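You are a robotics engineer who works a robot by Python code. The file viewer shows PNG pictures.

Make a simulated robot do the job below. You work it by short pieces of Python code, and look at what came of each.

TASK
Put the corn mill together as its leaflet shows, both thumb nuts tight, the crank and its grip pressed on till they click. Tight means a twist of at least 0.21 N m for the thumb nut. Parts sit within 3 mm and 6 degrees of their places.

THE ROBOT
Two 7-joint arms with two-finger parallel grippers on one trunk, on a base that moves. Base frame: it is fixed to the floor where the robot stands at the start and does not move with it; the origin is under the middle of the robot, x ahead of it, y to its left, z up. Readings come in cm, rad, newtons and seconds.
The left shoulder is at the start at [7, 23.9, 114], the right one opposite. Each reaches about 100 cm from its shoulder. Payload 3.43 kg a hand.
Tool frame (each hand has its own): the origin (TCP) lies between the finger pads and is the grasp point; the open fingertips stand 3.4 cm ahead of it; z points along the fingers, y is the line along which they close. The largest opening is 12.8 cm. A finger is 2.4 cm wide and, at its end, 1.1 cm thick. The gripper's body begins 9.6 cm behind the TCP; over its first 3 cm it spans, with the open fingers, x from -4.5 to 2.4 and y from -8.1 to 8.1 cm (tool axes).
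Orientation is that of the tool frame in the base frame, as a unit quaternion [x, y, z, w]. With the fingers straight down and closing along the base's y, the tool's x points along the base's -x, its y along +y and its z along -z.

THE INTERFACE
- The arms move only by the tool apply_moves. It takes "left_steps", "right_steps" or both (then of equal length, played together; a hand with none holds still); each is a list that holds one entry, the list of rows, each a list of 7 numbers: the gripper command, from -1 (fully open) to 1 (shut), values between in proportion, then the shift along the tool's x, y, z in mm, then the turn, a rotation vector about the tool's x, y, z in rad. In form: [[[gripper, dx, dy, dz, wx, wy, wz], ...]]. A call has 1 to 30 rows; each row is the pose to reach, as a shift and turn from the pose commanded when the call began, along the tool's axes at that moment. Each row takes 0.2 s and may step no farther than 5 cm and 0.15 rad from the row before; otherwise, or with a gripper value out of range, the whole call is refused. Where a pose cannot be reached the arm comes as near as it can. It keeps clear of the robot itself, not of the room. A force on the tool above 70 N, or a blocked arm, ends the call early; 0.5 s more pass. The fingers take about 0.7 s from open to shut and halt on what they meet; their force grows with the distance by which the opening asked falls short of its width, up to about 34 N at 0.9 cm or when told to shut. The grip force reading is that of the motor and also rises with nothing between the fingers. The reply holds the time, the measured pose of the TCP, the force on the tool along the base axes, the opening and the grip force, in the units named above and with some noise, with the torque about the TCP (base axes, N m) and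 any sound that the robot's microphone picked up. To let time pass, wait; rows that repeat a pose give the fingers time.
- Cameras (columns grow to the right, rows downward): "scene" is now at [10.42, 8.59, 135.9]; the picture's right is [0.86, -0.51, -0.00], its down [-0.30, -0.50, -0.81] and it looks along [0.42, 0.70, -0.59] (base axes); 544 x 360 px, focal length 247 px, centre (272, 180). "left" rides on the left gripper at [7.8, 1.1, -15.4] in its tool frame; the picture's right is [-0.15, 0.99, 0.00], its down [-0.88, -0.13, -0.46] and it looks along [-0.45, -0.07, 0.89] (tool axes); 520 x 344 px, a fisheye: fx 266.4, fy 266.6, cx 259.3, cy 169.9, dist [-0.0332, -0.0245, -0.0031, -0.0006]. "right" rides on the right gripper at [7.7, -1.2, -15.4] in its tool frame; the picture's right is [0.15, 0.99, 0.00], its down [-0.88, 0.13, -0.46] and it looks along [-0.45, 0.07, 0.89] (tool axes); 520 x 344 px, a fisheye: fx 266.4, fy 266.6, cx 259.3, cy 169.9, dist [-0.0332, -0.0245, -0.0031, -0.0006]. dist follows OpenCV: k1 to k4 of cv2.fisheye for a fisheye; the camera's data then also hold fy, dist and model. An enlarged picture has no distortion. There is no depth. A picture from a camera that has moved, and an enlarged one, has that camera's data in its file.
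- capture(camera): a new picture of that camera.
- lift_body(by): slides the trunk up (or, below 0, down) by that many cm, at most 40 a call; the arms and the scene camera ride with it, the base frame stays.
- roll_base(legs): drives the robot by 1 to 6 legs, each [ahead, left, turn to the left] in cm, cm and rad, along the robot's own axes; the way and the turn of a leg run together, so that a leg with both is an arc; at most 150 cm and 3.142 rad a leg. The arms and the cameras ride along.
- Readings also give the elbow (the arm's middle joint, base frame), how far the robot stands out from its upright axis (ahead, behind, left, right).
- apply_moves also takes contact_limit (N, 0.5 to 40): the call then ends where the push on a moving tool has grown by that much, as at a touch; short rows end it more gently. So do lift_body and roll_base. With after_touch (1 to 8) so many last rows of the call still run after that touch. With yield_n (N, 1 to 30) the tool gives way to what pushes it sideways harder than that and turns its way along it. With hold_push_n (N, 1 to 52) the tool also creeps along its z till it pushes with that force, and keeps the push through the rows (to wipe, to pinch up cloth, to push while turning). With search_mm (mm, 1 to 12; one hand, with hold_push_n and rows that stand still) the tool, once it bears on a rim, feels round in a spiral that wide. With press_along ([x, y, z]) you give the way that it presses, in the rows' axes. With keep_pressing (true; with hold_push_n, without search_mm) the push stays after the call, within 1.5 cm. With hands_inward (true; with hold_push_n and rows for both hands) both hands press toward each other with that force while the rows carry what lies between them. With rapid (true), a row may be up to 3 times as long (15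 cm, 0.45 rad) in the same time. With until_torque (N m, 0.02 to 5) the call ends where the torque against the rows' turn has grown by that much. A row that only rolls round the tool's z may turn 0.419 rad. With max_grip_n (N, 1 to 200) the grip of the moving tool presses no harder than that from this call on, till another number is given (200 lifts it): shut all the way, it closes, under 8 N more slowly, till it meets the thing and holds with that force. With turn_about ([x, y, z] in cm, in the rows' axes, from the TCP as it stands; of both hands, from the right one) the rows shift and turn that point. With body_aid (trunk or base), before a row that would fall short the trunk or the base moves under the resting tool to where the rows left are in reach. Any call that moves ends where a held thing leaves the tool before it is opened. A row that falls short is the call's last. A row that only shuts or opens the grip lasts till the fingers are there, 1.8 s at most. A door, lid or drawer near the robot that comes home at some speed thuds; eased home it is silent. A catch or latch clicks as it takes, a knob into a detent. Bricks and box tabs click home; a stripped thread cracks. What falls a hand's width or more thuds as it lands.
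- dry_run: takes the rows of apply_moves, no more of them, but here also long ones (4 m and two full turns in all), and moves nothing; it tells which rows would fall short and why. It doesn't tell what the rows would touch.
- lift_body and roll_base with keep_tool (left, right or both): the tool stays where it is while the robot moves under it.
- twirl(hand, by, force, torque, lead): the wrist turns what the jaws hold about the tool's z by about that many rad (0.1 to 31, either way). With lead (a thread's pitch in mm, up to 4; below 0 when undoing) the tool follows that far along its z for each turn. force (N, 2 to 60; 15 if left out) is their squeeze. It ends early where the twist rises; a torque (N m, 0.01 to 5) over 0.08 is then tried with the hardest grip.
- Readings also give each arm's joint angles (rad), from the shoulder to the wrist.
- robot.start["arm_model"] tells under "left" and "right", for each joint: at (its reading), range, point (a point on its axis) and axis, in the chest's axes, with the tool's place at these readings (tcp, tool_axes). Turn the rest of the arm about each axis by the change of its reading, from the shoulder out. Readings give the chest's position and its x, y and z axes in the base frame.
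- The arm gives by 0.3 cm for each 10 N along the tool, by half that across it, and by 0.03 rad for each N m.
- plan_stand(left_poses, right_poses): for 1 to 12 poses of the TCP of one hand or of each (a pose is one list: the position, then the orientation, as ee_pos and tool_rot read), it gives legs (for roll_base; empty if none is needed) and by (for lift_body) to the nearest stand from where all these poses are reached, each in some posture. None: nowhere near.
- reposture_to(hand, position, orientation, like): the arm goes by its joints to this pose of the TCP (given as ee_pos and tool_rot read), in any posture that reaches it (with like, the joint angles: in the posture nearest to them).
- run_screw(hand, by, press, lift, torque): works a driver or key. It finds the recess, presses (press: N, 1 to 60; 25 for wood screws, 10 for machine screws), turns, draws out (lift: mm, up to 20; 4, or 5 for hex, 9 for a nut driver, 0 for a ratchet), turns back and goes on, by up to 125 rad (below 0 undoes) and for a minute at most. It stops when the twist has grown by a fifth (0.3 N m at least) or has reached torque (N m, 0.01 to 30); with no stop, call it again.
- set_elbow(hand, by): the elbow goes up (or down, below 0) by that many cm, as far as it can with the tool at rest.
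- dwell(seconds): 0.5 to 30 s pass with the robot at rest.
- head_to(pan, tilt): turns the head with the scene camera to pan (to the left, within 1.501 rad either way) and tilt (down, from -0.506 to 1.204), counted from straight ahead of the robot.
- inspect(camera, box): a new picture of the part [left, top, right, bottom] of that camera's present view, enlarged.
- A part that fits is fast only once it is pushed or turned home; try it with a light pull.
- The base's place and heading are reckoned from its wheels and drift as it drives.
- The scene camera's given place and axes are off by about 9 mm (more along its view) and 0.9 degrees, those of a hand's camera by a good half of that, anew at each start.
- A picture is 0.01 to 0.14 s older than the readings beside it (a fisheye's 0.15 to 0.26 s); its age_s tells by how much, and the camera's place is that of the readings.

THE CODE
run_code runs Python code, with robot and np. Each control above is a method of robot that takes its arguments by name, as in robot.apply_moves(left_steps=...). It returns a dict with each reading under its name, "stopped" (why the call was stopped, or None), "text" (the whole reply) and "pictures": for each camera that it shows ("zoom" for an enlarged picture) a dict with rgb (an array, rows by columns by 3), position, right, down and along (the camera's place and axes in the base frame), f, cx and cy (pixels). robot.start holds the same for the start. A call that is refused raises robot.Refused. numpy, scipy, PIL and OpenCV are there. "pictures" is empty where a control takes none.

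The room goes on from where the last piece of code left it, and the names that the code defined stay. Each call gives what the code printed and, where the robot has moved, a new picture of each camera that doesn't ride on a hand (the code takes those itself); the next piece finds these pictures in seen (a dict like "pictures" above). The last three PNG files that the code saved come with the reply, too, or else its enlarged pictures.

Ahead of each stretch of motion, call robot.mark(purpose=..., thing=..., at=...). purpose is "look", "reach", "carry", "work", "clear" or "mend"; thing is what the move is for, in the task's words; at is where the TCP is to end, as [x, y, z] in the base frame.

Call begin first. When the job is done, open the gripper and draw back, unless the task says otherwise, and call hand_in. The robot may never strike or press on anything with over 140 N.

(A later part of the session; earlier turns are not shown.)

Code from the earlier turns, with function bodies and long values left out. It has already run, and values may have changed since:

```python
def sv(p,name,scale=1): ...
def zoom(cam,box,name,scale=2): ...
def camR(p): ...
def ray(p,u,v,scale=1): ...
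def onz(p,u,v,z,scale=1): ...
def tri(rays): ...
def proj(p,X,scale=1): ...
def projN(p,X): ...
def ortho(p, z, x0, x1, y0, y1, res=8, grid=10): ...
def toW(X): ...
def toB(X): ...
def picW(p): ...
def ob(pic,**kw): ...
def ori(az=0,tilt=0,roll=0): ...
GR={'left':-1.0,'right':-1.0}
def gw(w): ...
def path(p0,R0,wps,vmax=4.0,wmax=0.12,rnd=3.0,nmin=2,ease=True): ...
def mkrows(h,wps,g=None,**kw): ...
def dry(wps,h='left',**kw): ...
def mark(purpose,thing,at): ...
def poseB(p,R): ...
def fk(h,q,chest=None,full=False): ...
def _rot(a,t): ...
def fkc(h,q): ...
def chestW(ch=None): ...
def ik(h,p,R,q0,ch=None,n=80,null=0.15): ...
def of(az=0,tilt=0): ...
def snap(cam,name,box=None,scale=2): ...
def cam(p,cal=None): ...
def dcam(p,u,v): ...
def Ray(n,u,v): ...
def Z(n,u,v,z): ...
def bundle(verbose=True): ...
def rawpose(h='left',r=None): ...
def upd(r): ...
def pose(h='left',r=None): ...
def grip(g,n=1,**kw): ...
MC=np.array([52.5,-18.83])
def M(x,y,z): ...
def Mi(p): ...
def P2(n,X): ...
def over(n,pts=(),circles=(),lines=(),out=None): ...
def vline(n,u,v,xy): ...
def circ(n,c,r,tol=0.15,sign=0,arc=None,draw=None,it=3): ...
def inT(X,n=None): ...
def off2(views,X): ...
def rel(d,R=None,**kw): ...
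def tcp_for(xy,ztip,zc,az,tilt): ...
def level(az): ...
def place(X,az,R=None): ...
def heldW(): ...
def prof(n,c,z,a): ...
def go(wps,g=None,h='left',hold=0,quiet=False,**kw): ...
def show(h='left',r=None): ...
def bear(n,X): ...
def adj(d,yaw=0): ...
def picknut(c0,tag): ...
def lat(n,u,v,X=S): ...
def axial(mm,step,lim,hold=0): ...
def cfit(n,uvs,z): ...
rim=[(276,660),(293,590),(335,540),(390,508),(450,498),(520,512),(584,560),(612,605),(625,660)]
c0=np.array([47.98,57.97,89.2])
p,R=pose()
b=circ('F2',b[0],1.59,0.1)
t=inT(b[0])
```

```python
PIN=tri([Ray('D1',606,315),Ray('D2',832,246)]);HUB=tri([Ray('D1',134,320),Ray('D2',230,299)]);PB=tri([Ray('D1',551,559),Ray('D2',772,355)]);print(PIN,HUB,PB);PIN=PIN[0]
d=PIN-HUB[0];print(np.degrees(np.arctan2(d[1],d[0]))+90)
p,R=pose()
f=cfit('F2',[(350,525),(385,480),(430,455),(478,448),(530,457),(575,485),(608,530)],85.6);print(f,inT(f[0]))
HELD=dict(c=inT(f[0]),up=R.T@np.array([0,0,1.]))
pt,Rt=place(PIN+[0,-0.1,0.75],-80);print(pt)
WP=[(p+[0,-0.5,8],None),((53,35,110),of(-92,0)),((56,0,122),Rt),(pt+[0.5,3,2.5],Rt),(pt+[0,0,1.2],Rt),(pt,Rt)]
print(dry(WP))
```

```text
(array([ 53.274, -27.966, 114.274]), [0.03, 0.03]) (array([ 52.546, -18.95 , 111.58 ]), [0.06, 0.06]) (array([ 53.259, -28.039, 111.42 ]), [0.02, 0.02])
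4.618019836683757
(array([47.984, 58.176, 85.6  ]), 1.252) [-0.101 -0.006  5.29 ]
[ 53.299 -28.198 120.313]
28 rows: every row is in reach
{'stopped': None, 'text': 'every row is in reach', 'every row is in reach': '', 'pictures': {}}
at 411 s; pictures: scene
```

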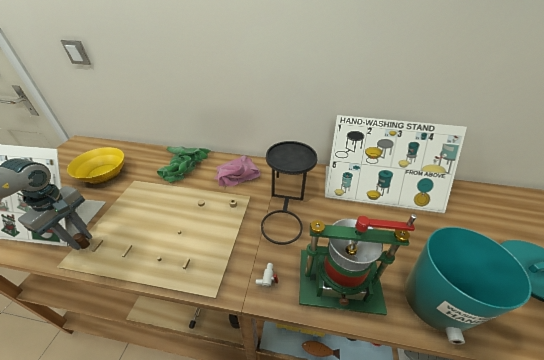

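```python
mark('carry','grip of the crank',pt)
go(WP);print(heldW())
snap('right','D1',[285,58,345,118]);snap('scene','D2',[388,183,450,235]);snap('left','F3',[205,80,315,190])
```

```text
t 418.0 p [ 53.429 -28.085 120.66 ] az/tilt/side -80.06 -0.17 -0.17 F [ 0.5 -0.5 -0.4] T [-0.03 -0.01 -0.02] w 2.89 gf 29.6 
   q [1.805, -0.14, -1.513, 1.41, -1.346, 1.63, 0.164] []
[ 53.4   -27.972 115.37 ]
at 418 s; pictures: scene, D1.png, D2.png, F3.png
```

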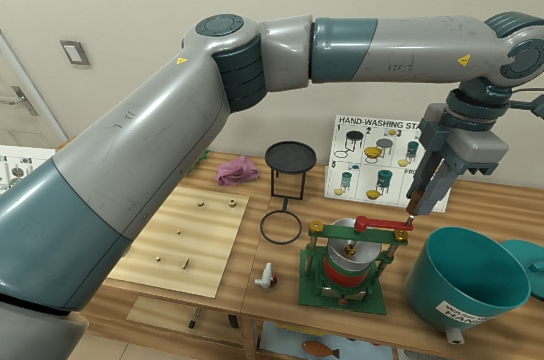

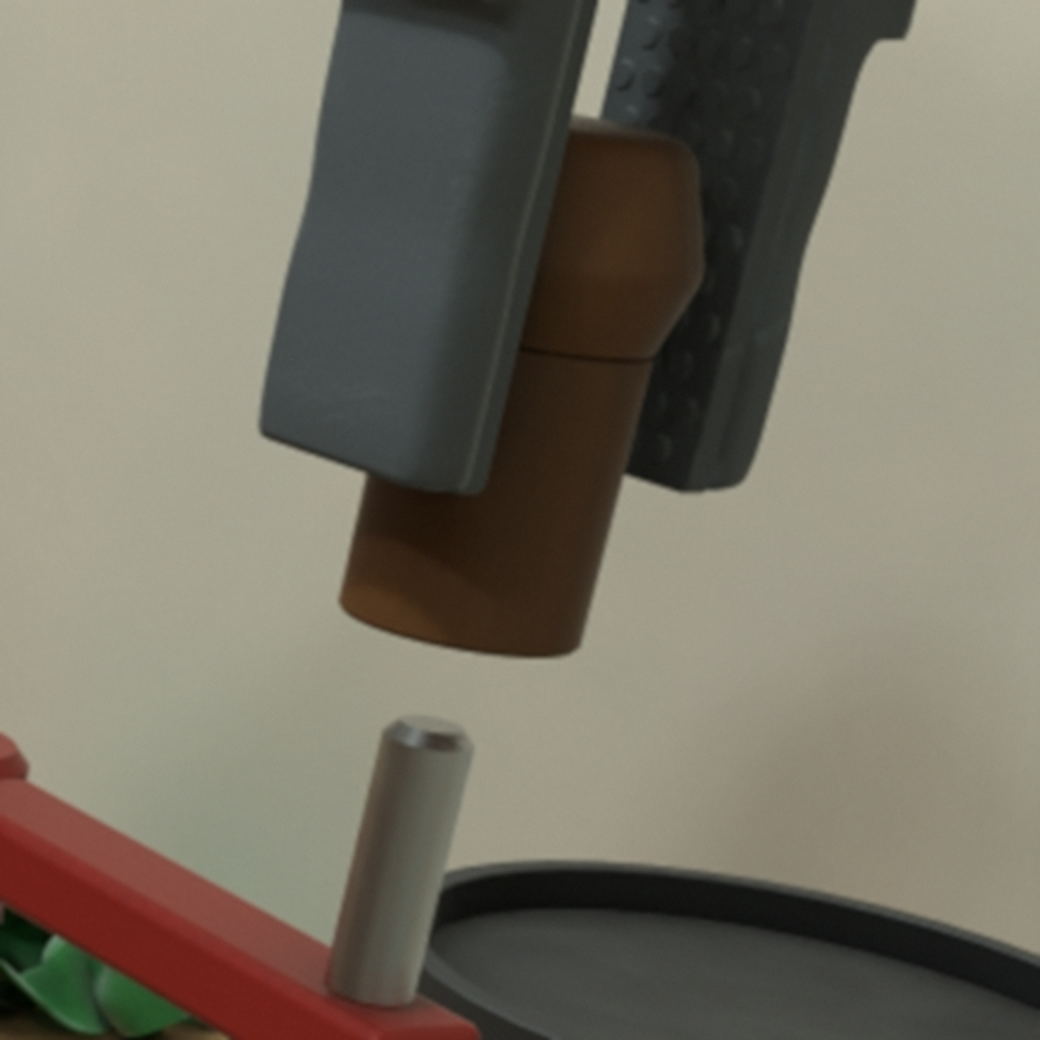

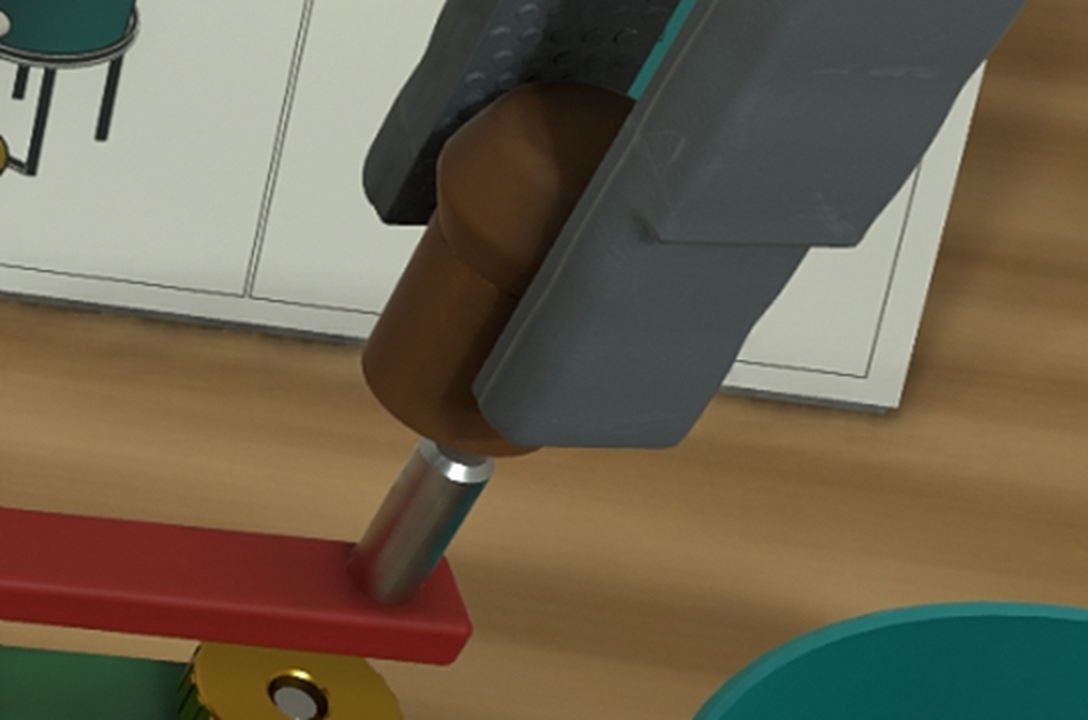

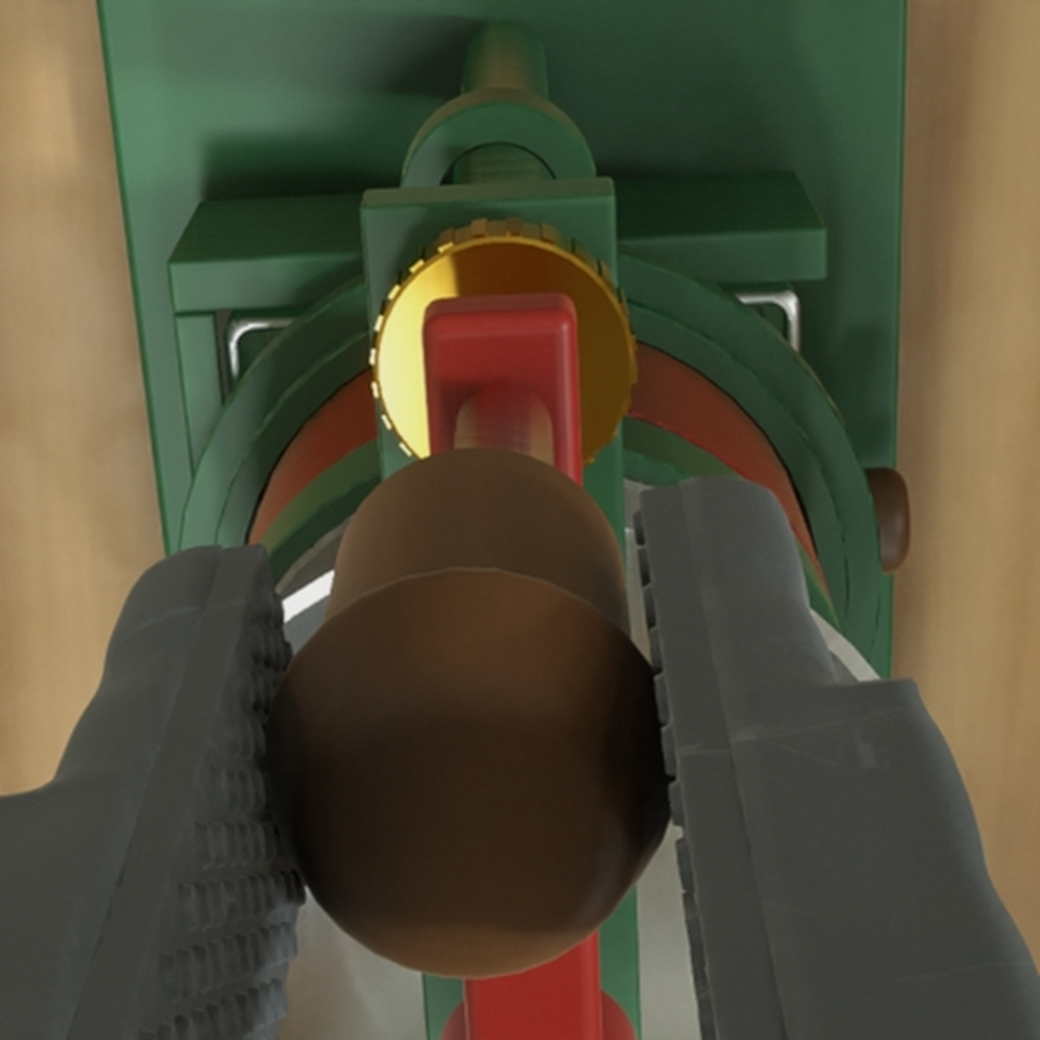

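```python
for n,uv,t in [('D1',(341,595),'gL'),('D1',(367,478),'gL'),('D1',(582,640),'gR'),('D1',(652,365),'gR'),('D1',(382,738),'pL'),('D1',(472,752),'pR'),('D1',(329,975),'pL'),('D1',(418,990),'pR'),
  ('D2',(367,342),'gL'),('D2',(426,230),'gL'),('D2',(415,452),'pL'),('D2',(489,481),'pR'),('D2',(358,543),'pL'),('D2',(444,555),'pR')]:
    l=lat(n,*uv,PIN);print(n,t,round(l[0],3),l[1],round(vline(n,*uv,PIN[:2])[2],2))
for z in (115.1,115.3): print(cfit('D2',[(362,360),(372,392),(395,420),(430,441),(465,453),(500,457),(535,450)],z))
print(vline('D1',460,625,PIN[:2]))
```

```text
D1 gL 1.344 [-0.801  0.598] 115.54
D1 gL 1.337 [-0.801  0.598] 116.74
D1 gR -1.206 [-0.764  0.646] 115.53
D1 gR -1.223 [-0.763  0.646] 118.28
D1 pL 0.596 [-0.791  0.612] 114.16
D1 pR -0.366 [-0.776  0.63 ] 114.18
D1 pL 0.591 [-0.79   0.613] 111.53
D1 pR -0.393 [-0.776  0.631] 111.56
D2 gL 1.618 [0.469 0.883] 115.29
D2 gL 1.642 [0.469 0.883] 117.59
D2 pL 0.407 [0.494 0.869] 113.78
D2 pR -0.573 [0.514 0.858] 113.92
D2 pL 0.455 [0.493 0.87 ] 111.66
D2 pR -0.572 [0.514 0.858] 112.24
(array([ 53.559, -27.735, 115.1  ]), 1.269)
(array([ 53.357, -27.62 , 115.3  ]), 1.262)
[ 53.226 -27.928 115.447]
at 418 s; pictures: none, as the robot has not moved
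```

```python
print(heldW()-Z('F3',503,432,111.4))
p,R=pose()
r=go([(p+[-0.28,-0.30,-0.75],None)],vmax=0.4,ease=False,rnd=0,hold=1)
print(heldW())
snap('right','D1',[285,58,345,118]);snap('scene','D2',[388,183,450,235])
```

```text
[0.208 0.181 3.97 ]
t 419.0 p [ 52.884 -28.322 119.743] az/tilt/side -80.05 -0.13 -0.22 F [-0.1  0.3  0.4] T [ 0.026 -0.018 -0.01 ] w 2.89 gf 29.9 
   q [1.796, -0.145, -1.52, 1.421, -1.353, 1.621, 0.178] []
[ 52.851 -28.214 114.453]
at 419 s; pictures: scene, D1.png, D2.png
```

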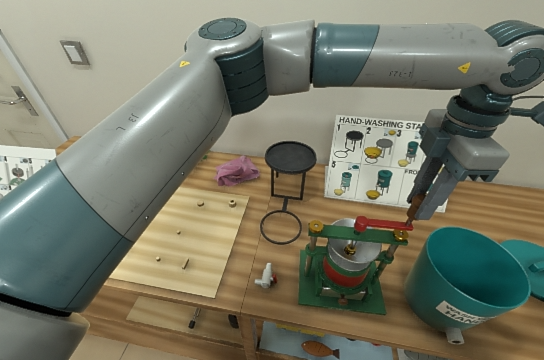

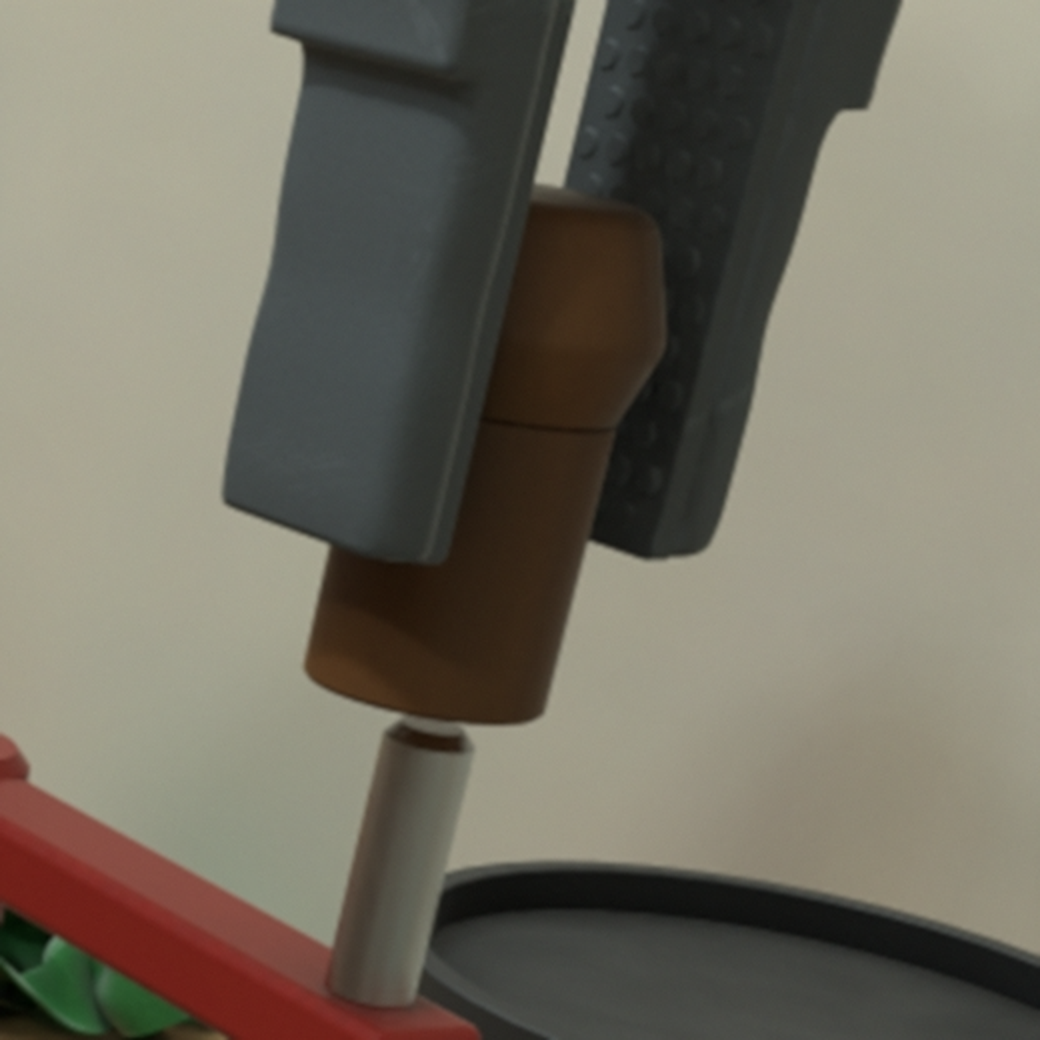

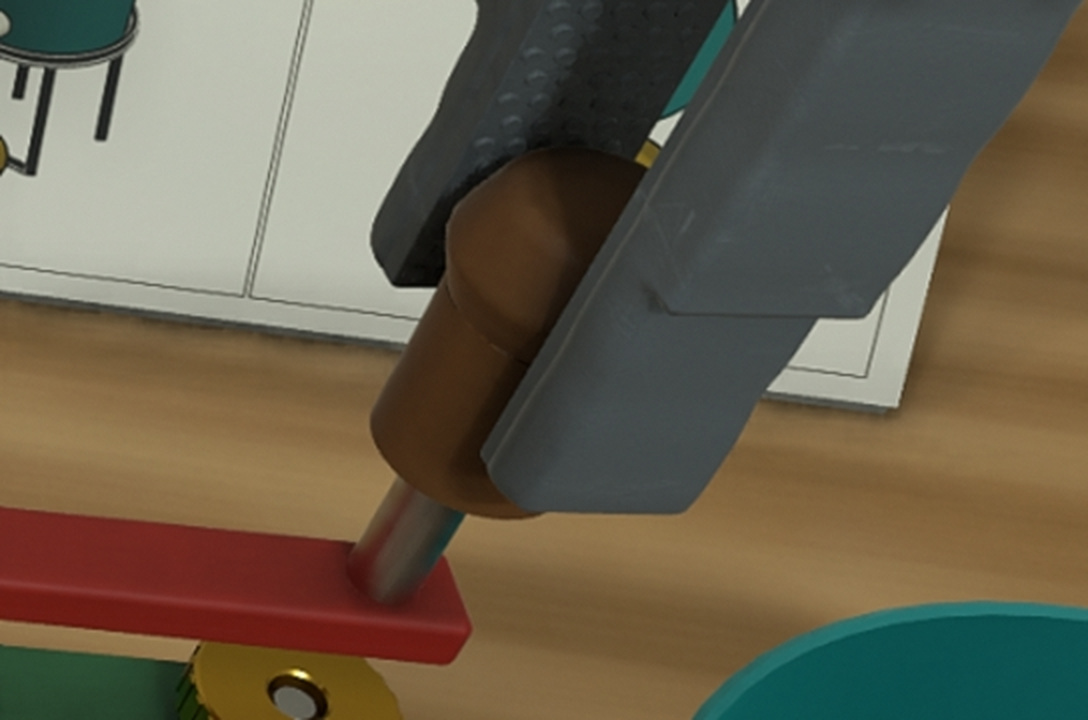

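```python
L=lambda n,u,v:lat(n,u,v,PIN)[0]
a=(L('D1',306,660)+L('D1',546,707))/2-(L('D1',384,738)+L('D1',473,752))/2
b=L('D2',375,404)-1.28-(L('D2',398,478)+L('D2',466,518))/2
o=np.linalg.solve([[-0.783,0.622],[0.5,0.866]],[a,b]);print(a,b,o)
assert np.linalg.norm(o)<0.3
p,R=pose();mark('work','grip of the crank',p-[o[0],o[1],3.2])
r=go([(p+[-o[0],-o[1],-0.15],None),(p+[-o[0],-o[1],-3.6],None)],vmax=0.25,ease=False,rnd=0,contact_limit=5)
print(heldW())
snap('right','D1',[280,68,350,138]);snap('scene','D2',[345,185,445,255])
```

```text
0.17599980873720147 -0.06221745778129012 [-0.193  0.04 ]
t 422.6 p [ 53.272 -28.206 116.589] az/tilt/side -80.06 -0.23 -0.11 F [0.5 0.6 0.9] T [ 0.092 -0.106 -0.06 ] w 2.89 gf 30.2 
   q [1.754, -0.147, -1.555, 1.431, -1.391, 1.587, 0.182] ['heard: snap', "stopped in row 15 (left hand): the force on the tool changed by as much as was asked; the commanded pose now lies on the row's line, as far along as the tool got"]
[ 53.247 -28.086 111.3  ]
at 423 s; pictures: scene, D1.png, D2.png
```

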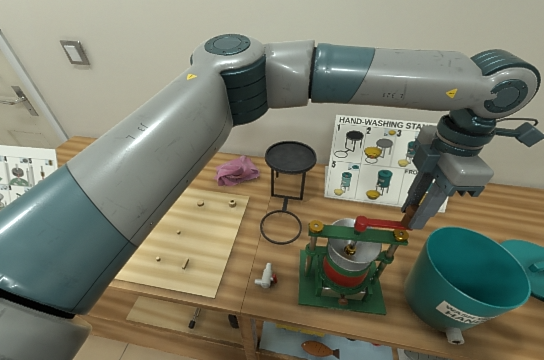

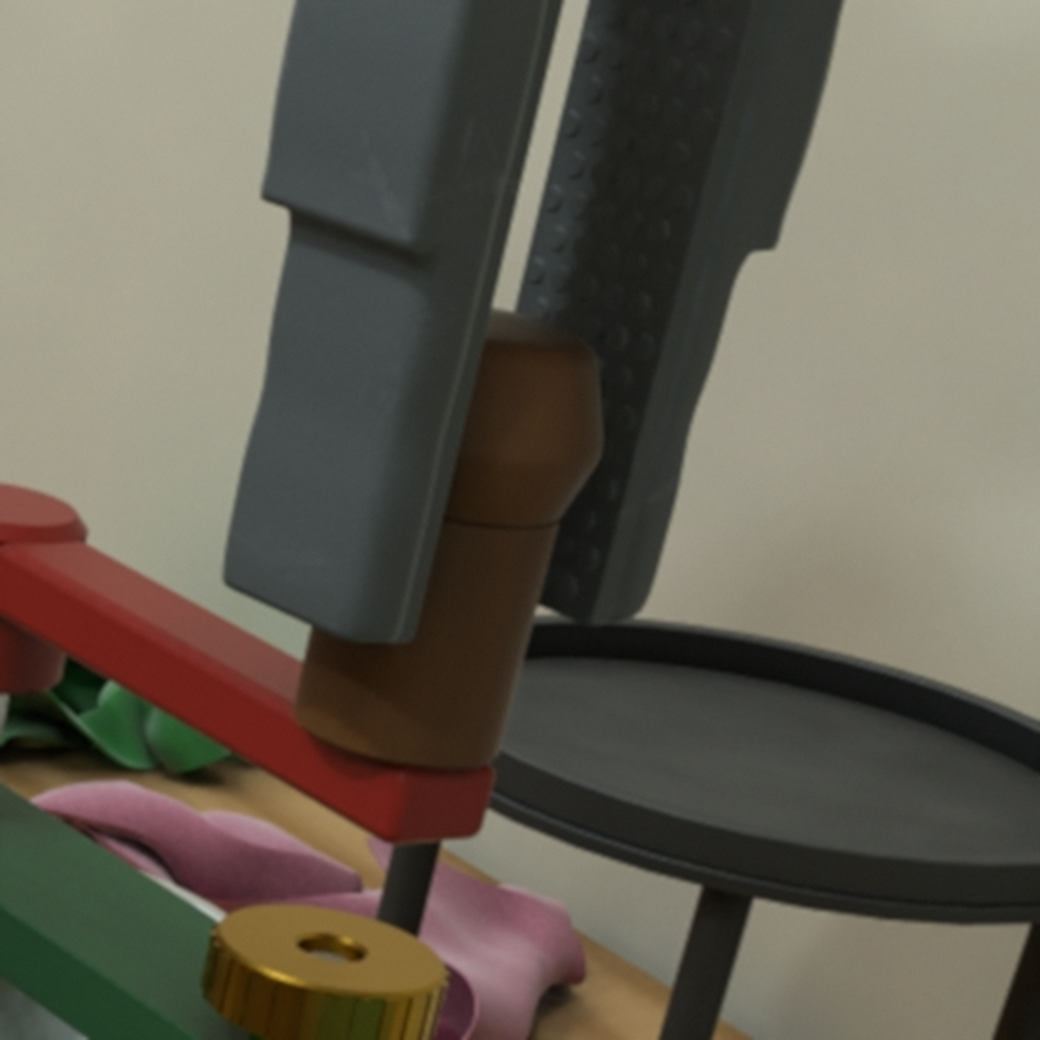

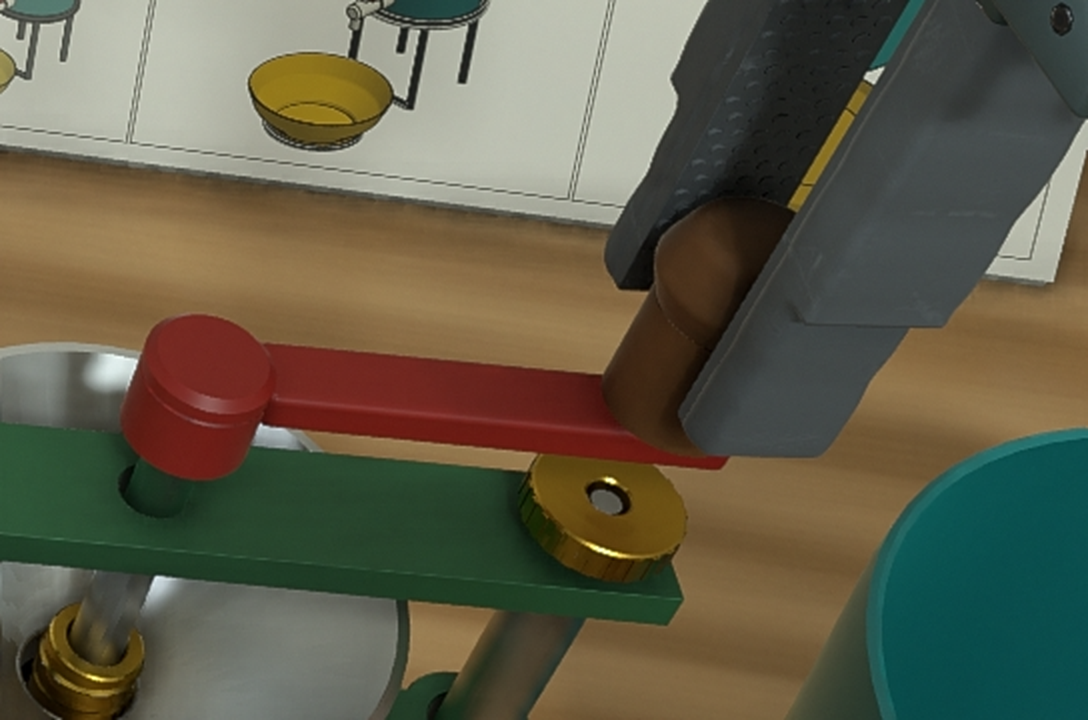

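```python
r=axial(2.4,0.8,10,2);print([l for l in r['text'].split('\n') if 'left_mean' in l]);print(heldW())
assert not r['stopped']
r=axial(-4.2,1.4,None,2);print([l for l in r['text'].split('\n') if 'left_mean' in l]);print(heldW())
snap('right','D1',[280,68,350,138]);snap('scene','D2',[345,185,445,255])
```

```text
t 423.8 p [ 53.294 -28.223 116.571] az/tilt/side -79.98 -0.32 -0.08 F [-1.2  3.4  4.2] T [ 0.136 -0.098  0.03 ] w 2.89 gf 29.1 
   q [1.752, -0.15, -1.557, 1.424, -1.393, 1.587, 0.18] []
['left_mean force: [-2.86, 0.82, 4.75]']
[ 53.27  -28.095 111.282]
t 425.1 p [ 53.29  -28.212 116.598] az/tilt/side -80.01 -0.23 -0.12 F [-1.6  3.8 -3.6] T [ 0.05 -0.1   0.01] w 2.89 gf 29.7 
   q [1.754, -0.148, -1.555, 1.429, -1.391, 1.587, 0.183] []
['left_mean force: [-3.1, 2.08, -4.41]']
[ 53.264 -28.093 111.309]
at 425 s; pictures: scene, D1.png, D2.png
```

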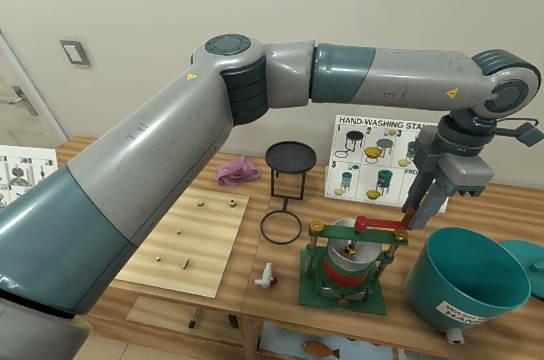

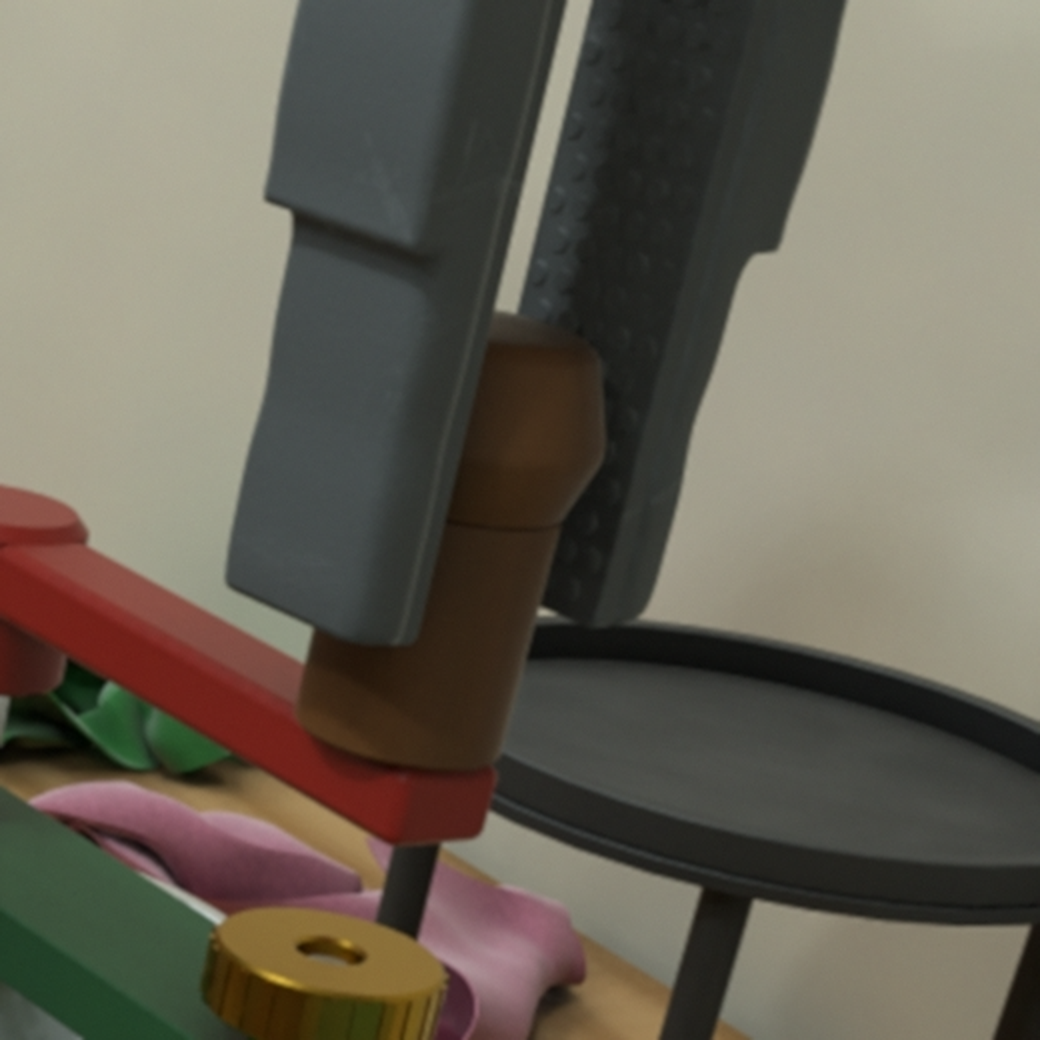

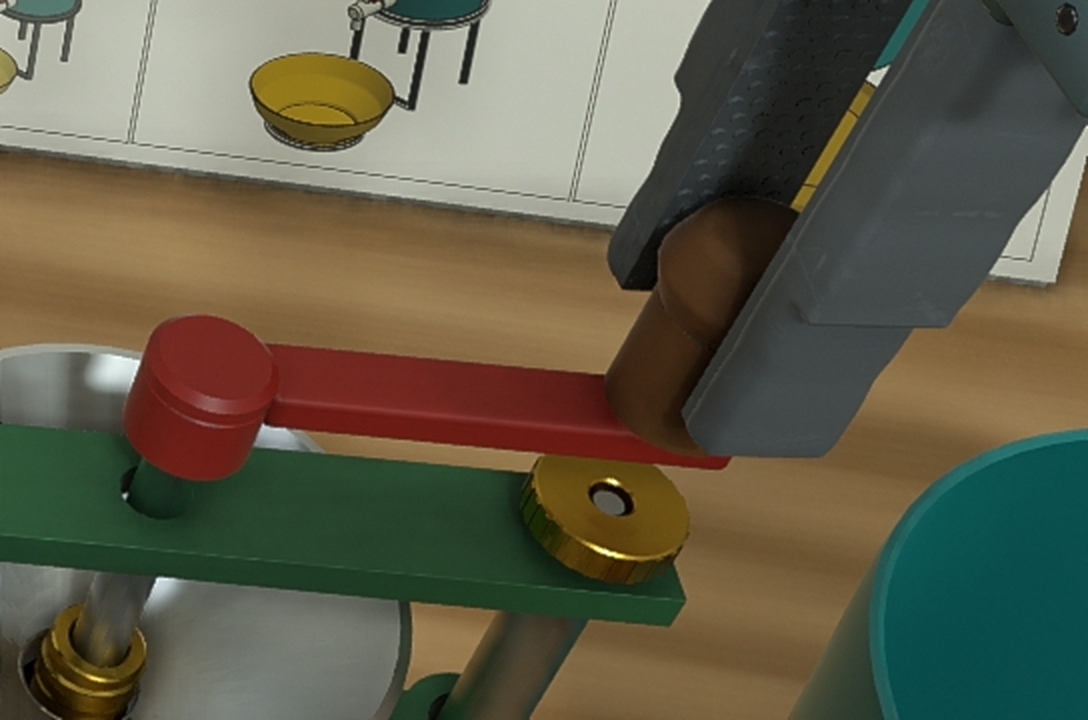

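```python
p,R=pose();end=np.array([52,8,124.])
mark('clear','grip of the crank',end)
r=upd(robot.apply_moves(left_steps=[[[1,0,0,1.8,0,0,0],[gw(6.0),0,0,1.8,0,0,0]]]));GR['left']=gw(6.0);show()
assert r['left_gripper_width']>4.5
p,R=pose()
WP=[(p+[0,0,7.5],None),(end,None)]
print(dry(WP))
go(WP,g=-1)
snap('right','G1',[195,65,365,265]);snap('scene','G2',[275,195,455,325]);snap('left','G3')
```

```text
t 426.0 p [ 53.398 -28.414 116.666] az/tilt/side -80.07 -0.27 -0.02 F [-0.1 -0.2 -0.1] T [-0.022 -0.004 -0.03 ] w 6.02 gf 0.1 
   q [1.754, -0.148, -1.555, 1.426, -1.389, 1.588, 0.18] []
13 rows: every row is in reach
{'stopped': None, 'text': 'every row is in reach', 'every row is in reach': '', 'pictures': {}}
t 429.2 p [ 51.819   8.026 124.047] az/tilt/side -80.11 -0.22 -0.10 F [ 0.4  1.  -0.4] T [ 0.022  0.004 -0.03 ] w 12.78 gf 0.1 
   q [1.815, 0.693, -1.421, 2.047, -1.258, 1.754, 0.0] []
at 429 s; pictures: scene, G1.png, G2.png, G3.png
```

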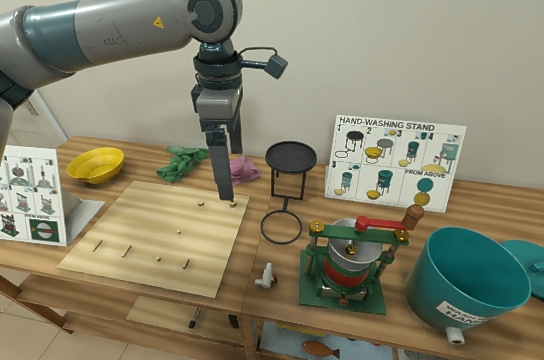

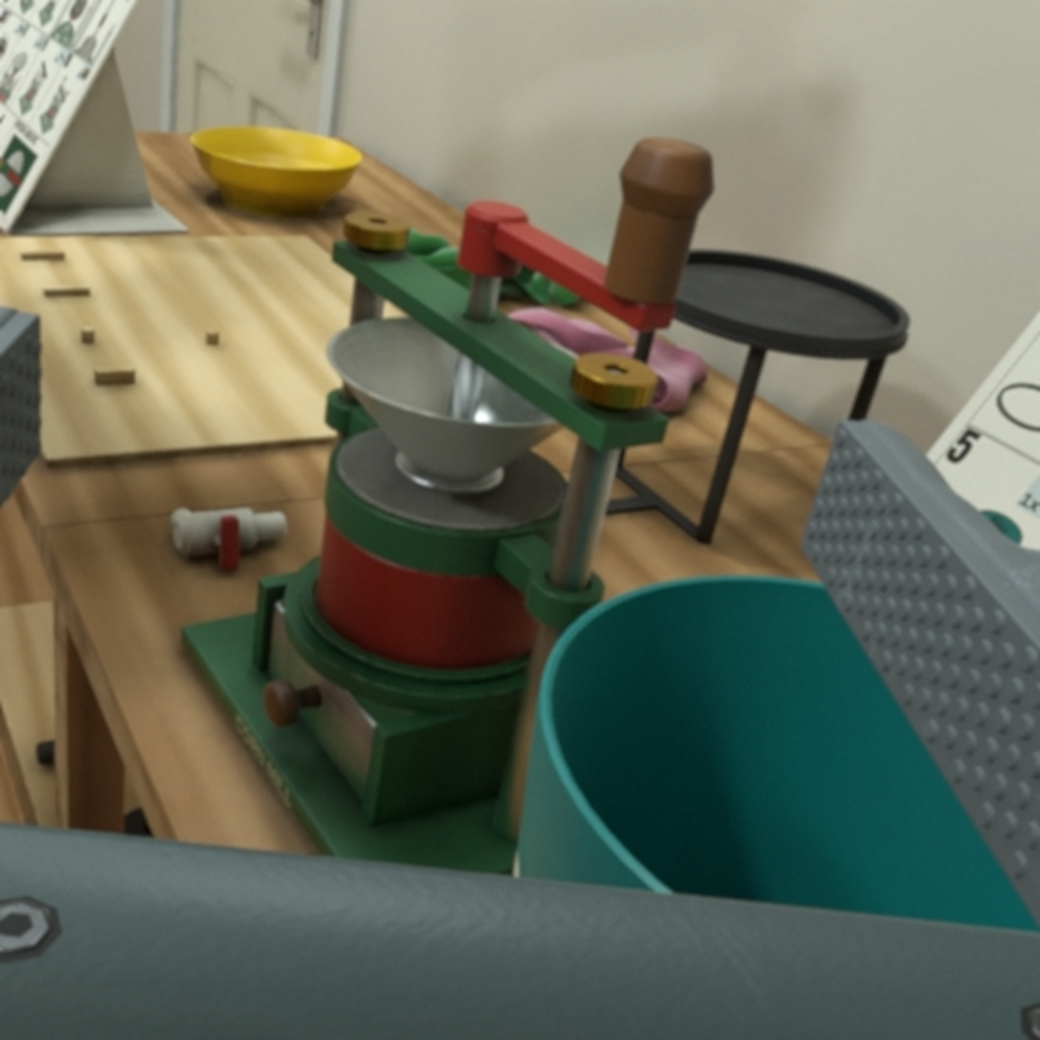

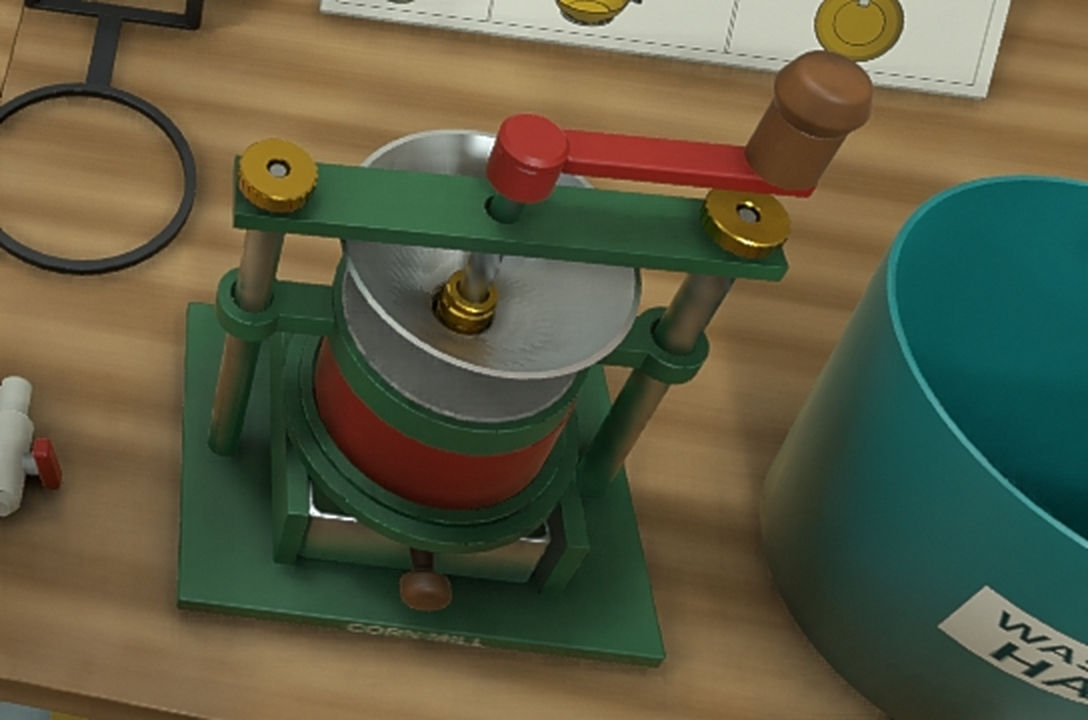

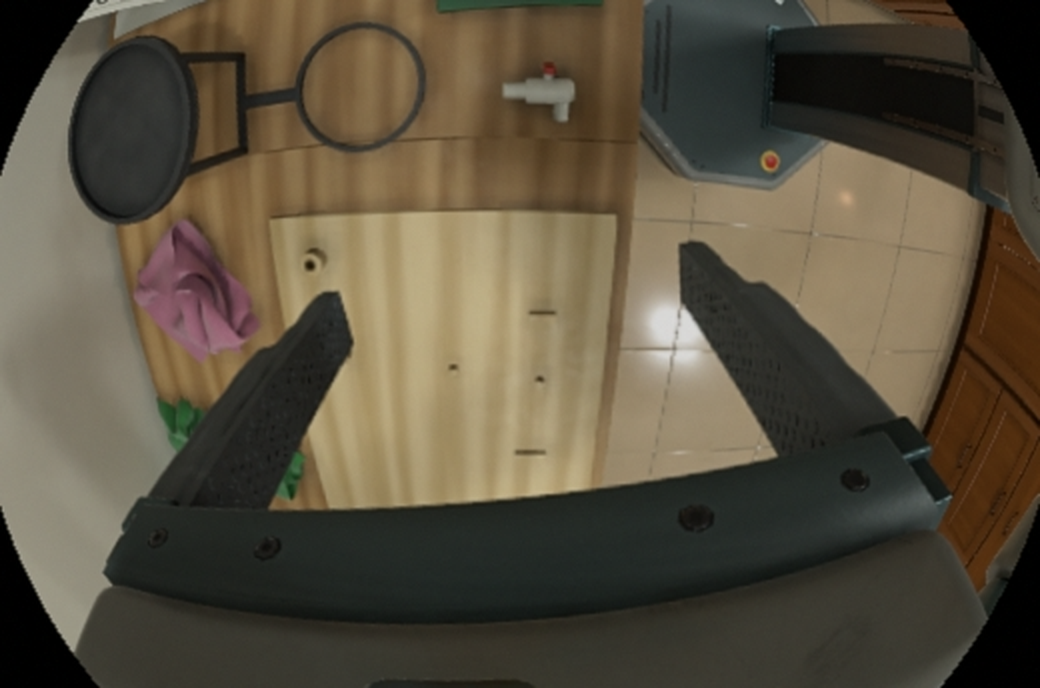

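```python
snap('scene','H1',[0,140,80,250]);snap('scene','H2',[318,262,378,312]);snap('right','H3',[225,70,335,180])
print('grip top',Mi(tri([Ray('G1',672,147),Ray('G2',829,76)])[0]),'hub top',Mi(tri([Ray('G1',497,210),Ray('G2',533,139)])[0]))
print('nuts',Mi(tri([Ray('G1',377,220),Ray('G2',279,167)])[0]),Mi(tri([Ray('G1',617,370),Ray('G2',748,211)])[0]))
print('knob',Mi(tri([Ray('G1',283,704),Ray('G2',426,590)])[0]))
from scipy.optimize import least_squares
obs=[('G2',u) for u in [(380,148),(440,131),(480,134),(345,245),(365,295),(420,352),(480,375),(540,375),(600,355),(632,320),(640,285)]]+[('G1',u) for u in [(327,350),(350,327),(400,319),(345,385),(400,412),(460,424),(520,425),(550,420)]]
def res(x):
    n=np.array([x[4],x[5],1.]);out=[]
    for k,u in obs:
        o,d=Ray(k,*u);X=o+d*np.dot(x[:3]-o,n)/np.dot(d,n);out.append(np.linalg.norm(X-x[:3])-x[3])
    return out
s=least_squares(res,[52.5,-18.8,104,5.5,0,0]);print('hopper',Mi(s.x[:3]),s.x[3],np.degrees(s.x[4:]),np.std(s.fun))
```

```text
grip top [  0.074  -9.046 116.183] hub top [  0.008  -0.108 111.542]
nuts [ -0.041   8.979 108.483] [  0.022  -8.976 108.392]
knob [-7.219  0.088 88.758]
hopper [ -0.208   0.149 104.849] 5.8454522507808315 [-1.77   0.086] 0.08731520272047436
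at 429 s; pictures: H1.png, H2.png, H3.png
```

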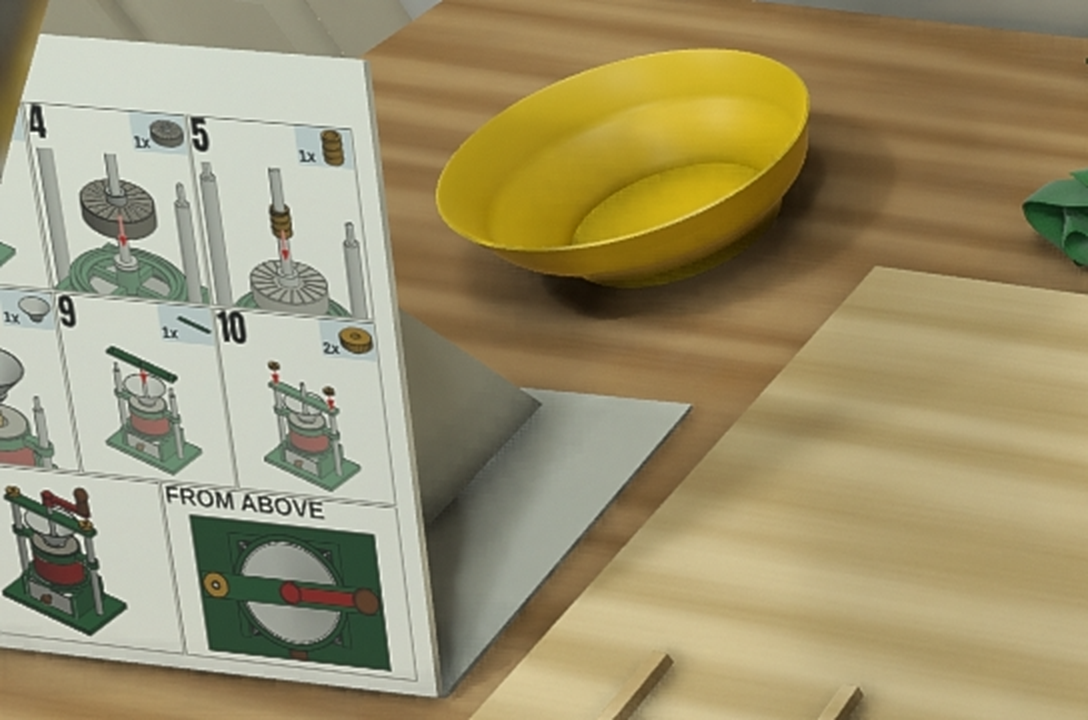

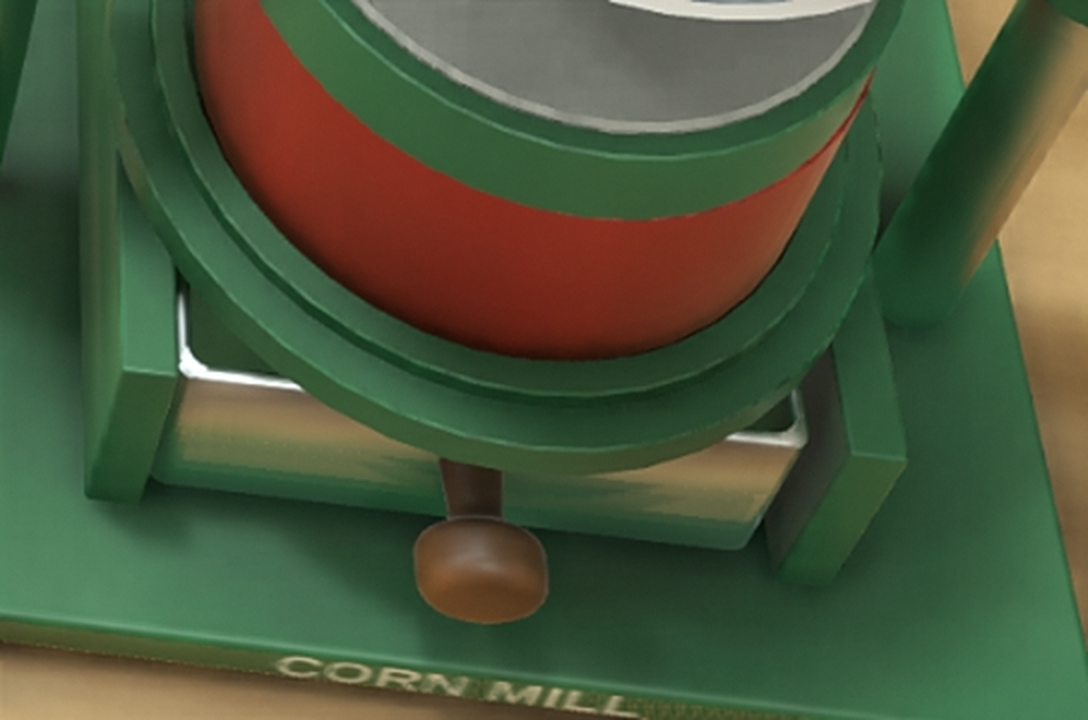

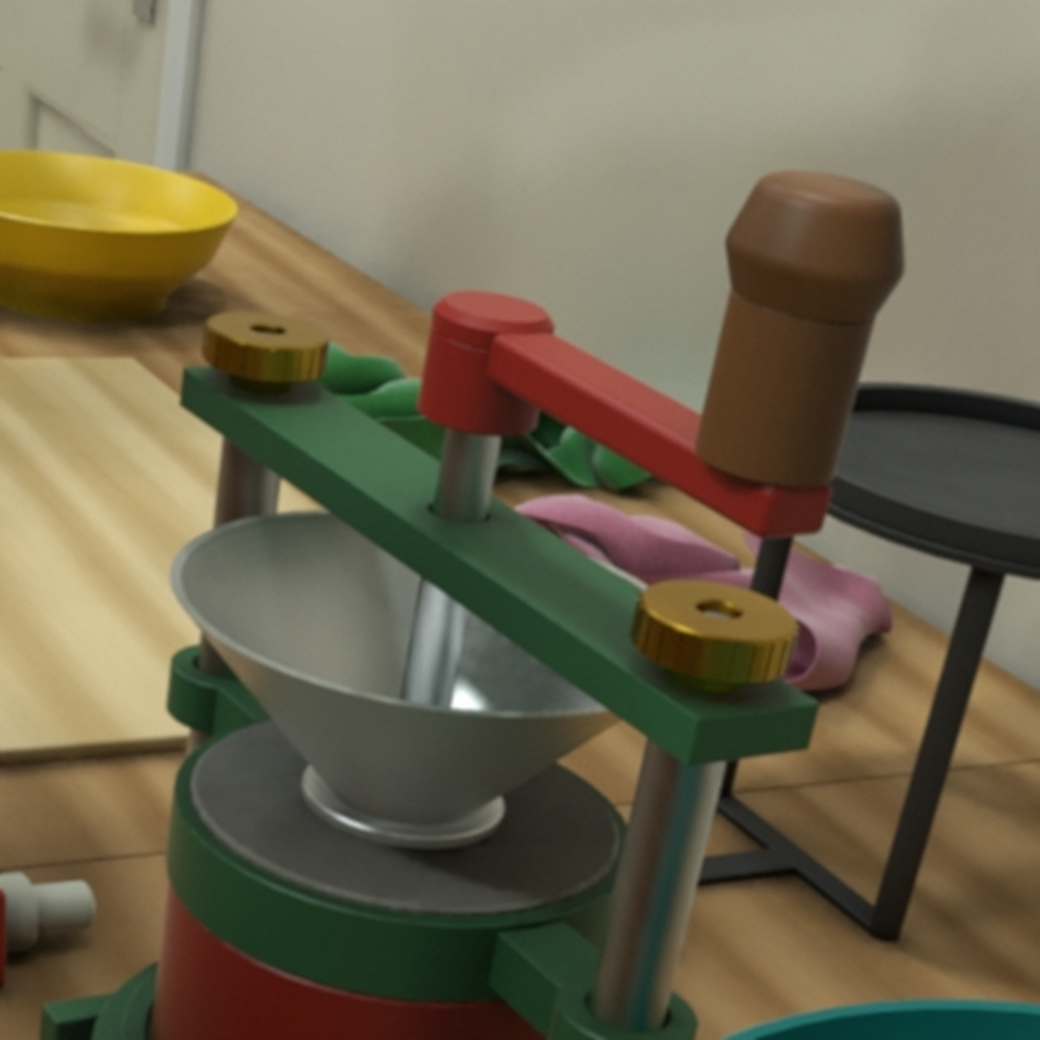

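```python
C=np.r_[np.array(MC)[:2],100]
for nm,a,b in [('collar',(302,785),(505,812)),('stone',(191,778),(621,838)),('hub',(420,405),(538,420))]:
    l1,l2=lat('H3',*a,C)[0],lat('H3',*b,C)[0];print(nm,round((l1+l2)/2,3),round((l1-l2)/2,3))
print('rim left',lat('H3',170,575,C))
snap('scene','H4',[315,210,392,272],0)
h=circ('H4',np.r_[C[:2],104.85],5.9,0.3);h=circ('H4',h[0],h[1],0.12);print(Mi(h[0]),h[1:]);over('H4',circles=[h[:2]])
```

```text
collar 0.074 2.396
stone -0.006 5.07
hub -0.174 1.275
rim left (6.040973353084116, array([-0.913,  0.409]))
[ -0.124   0.134 104.85 ] (5.986, 97)
at 429 s; pictures: H4.png
```

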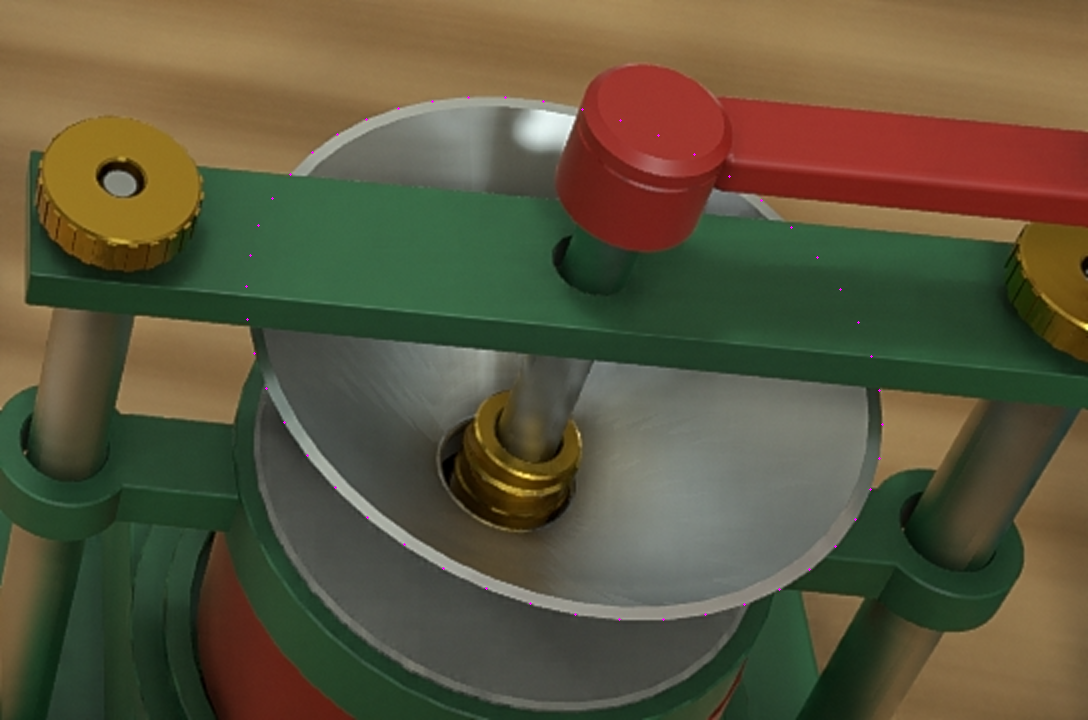

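Request:
hand_in()

```text
Handed in.
```

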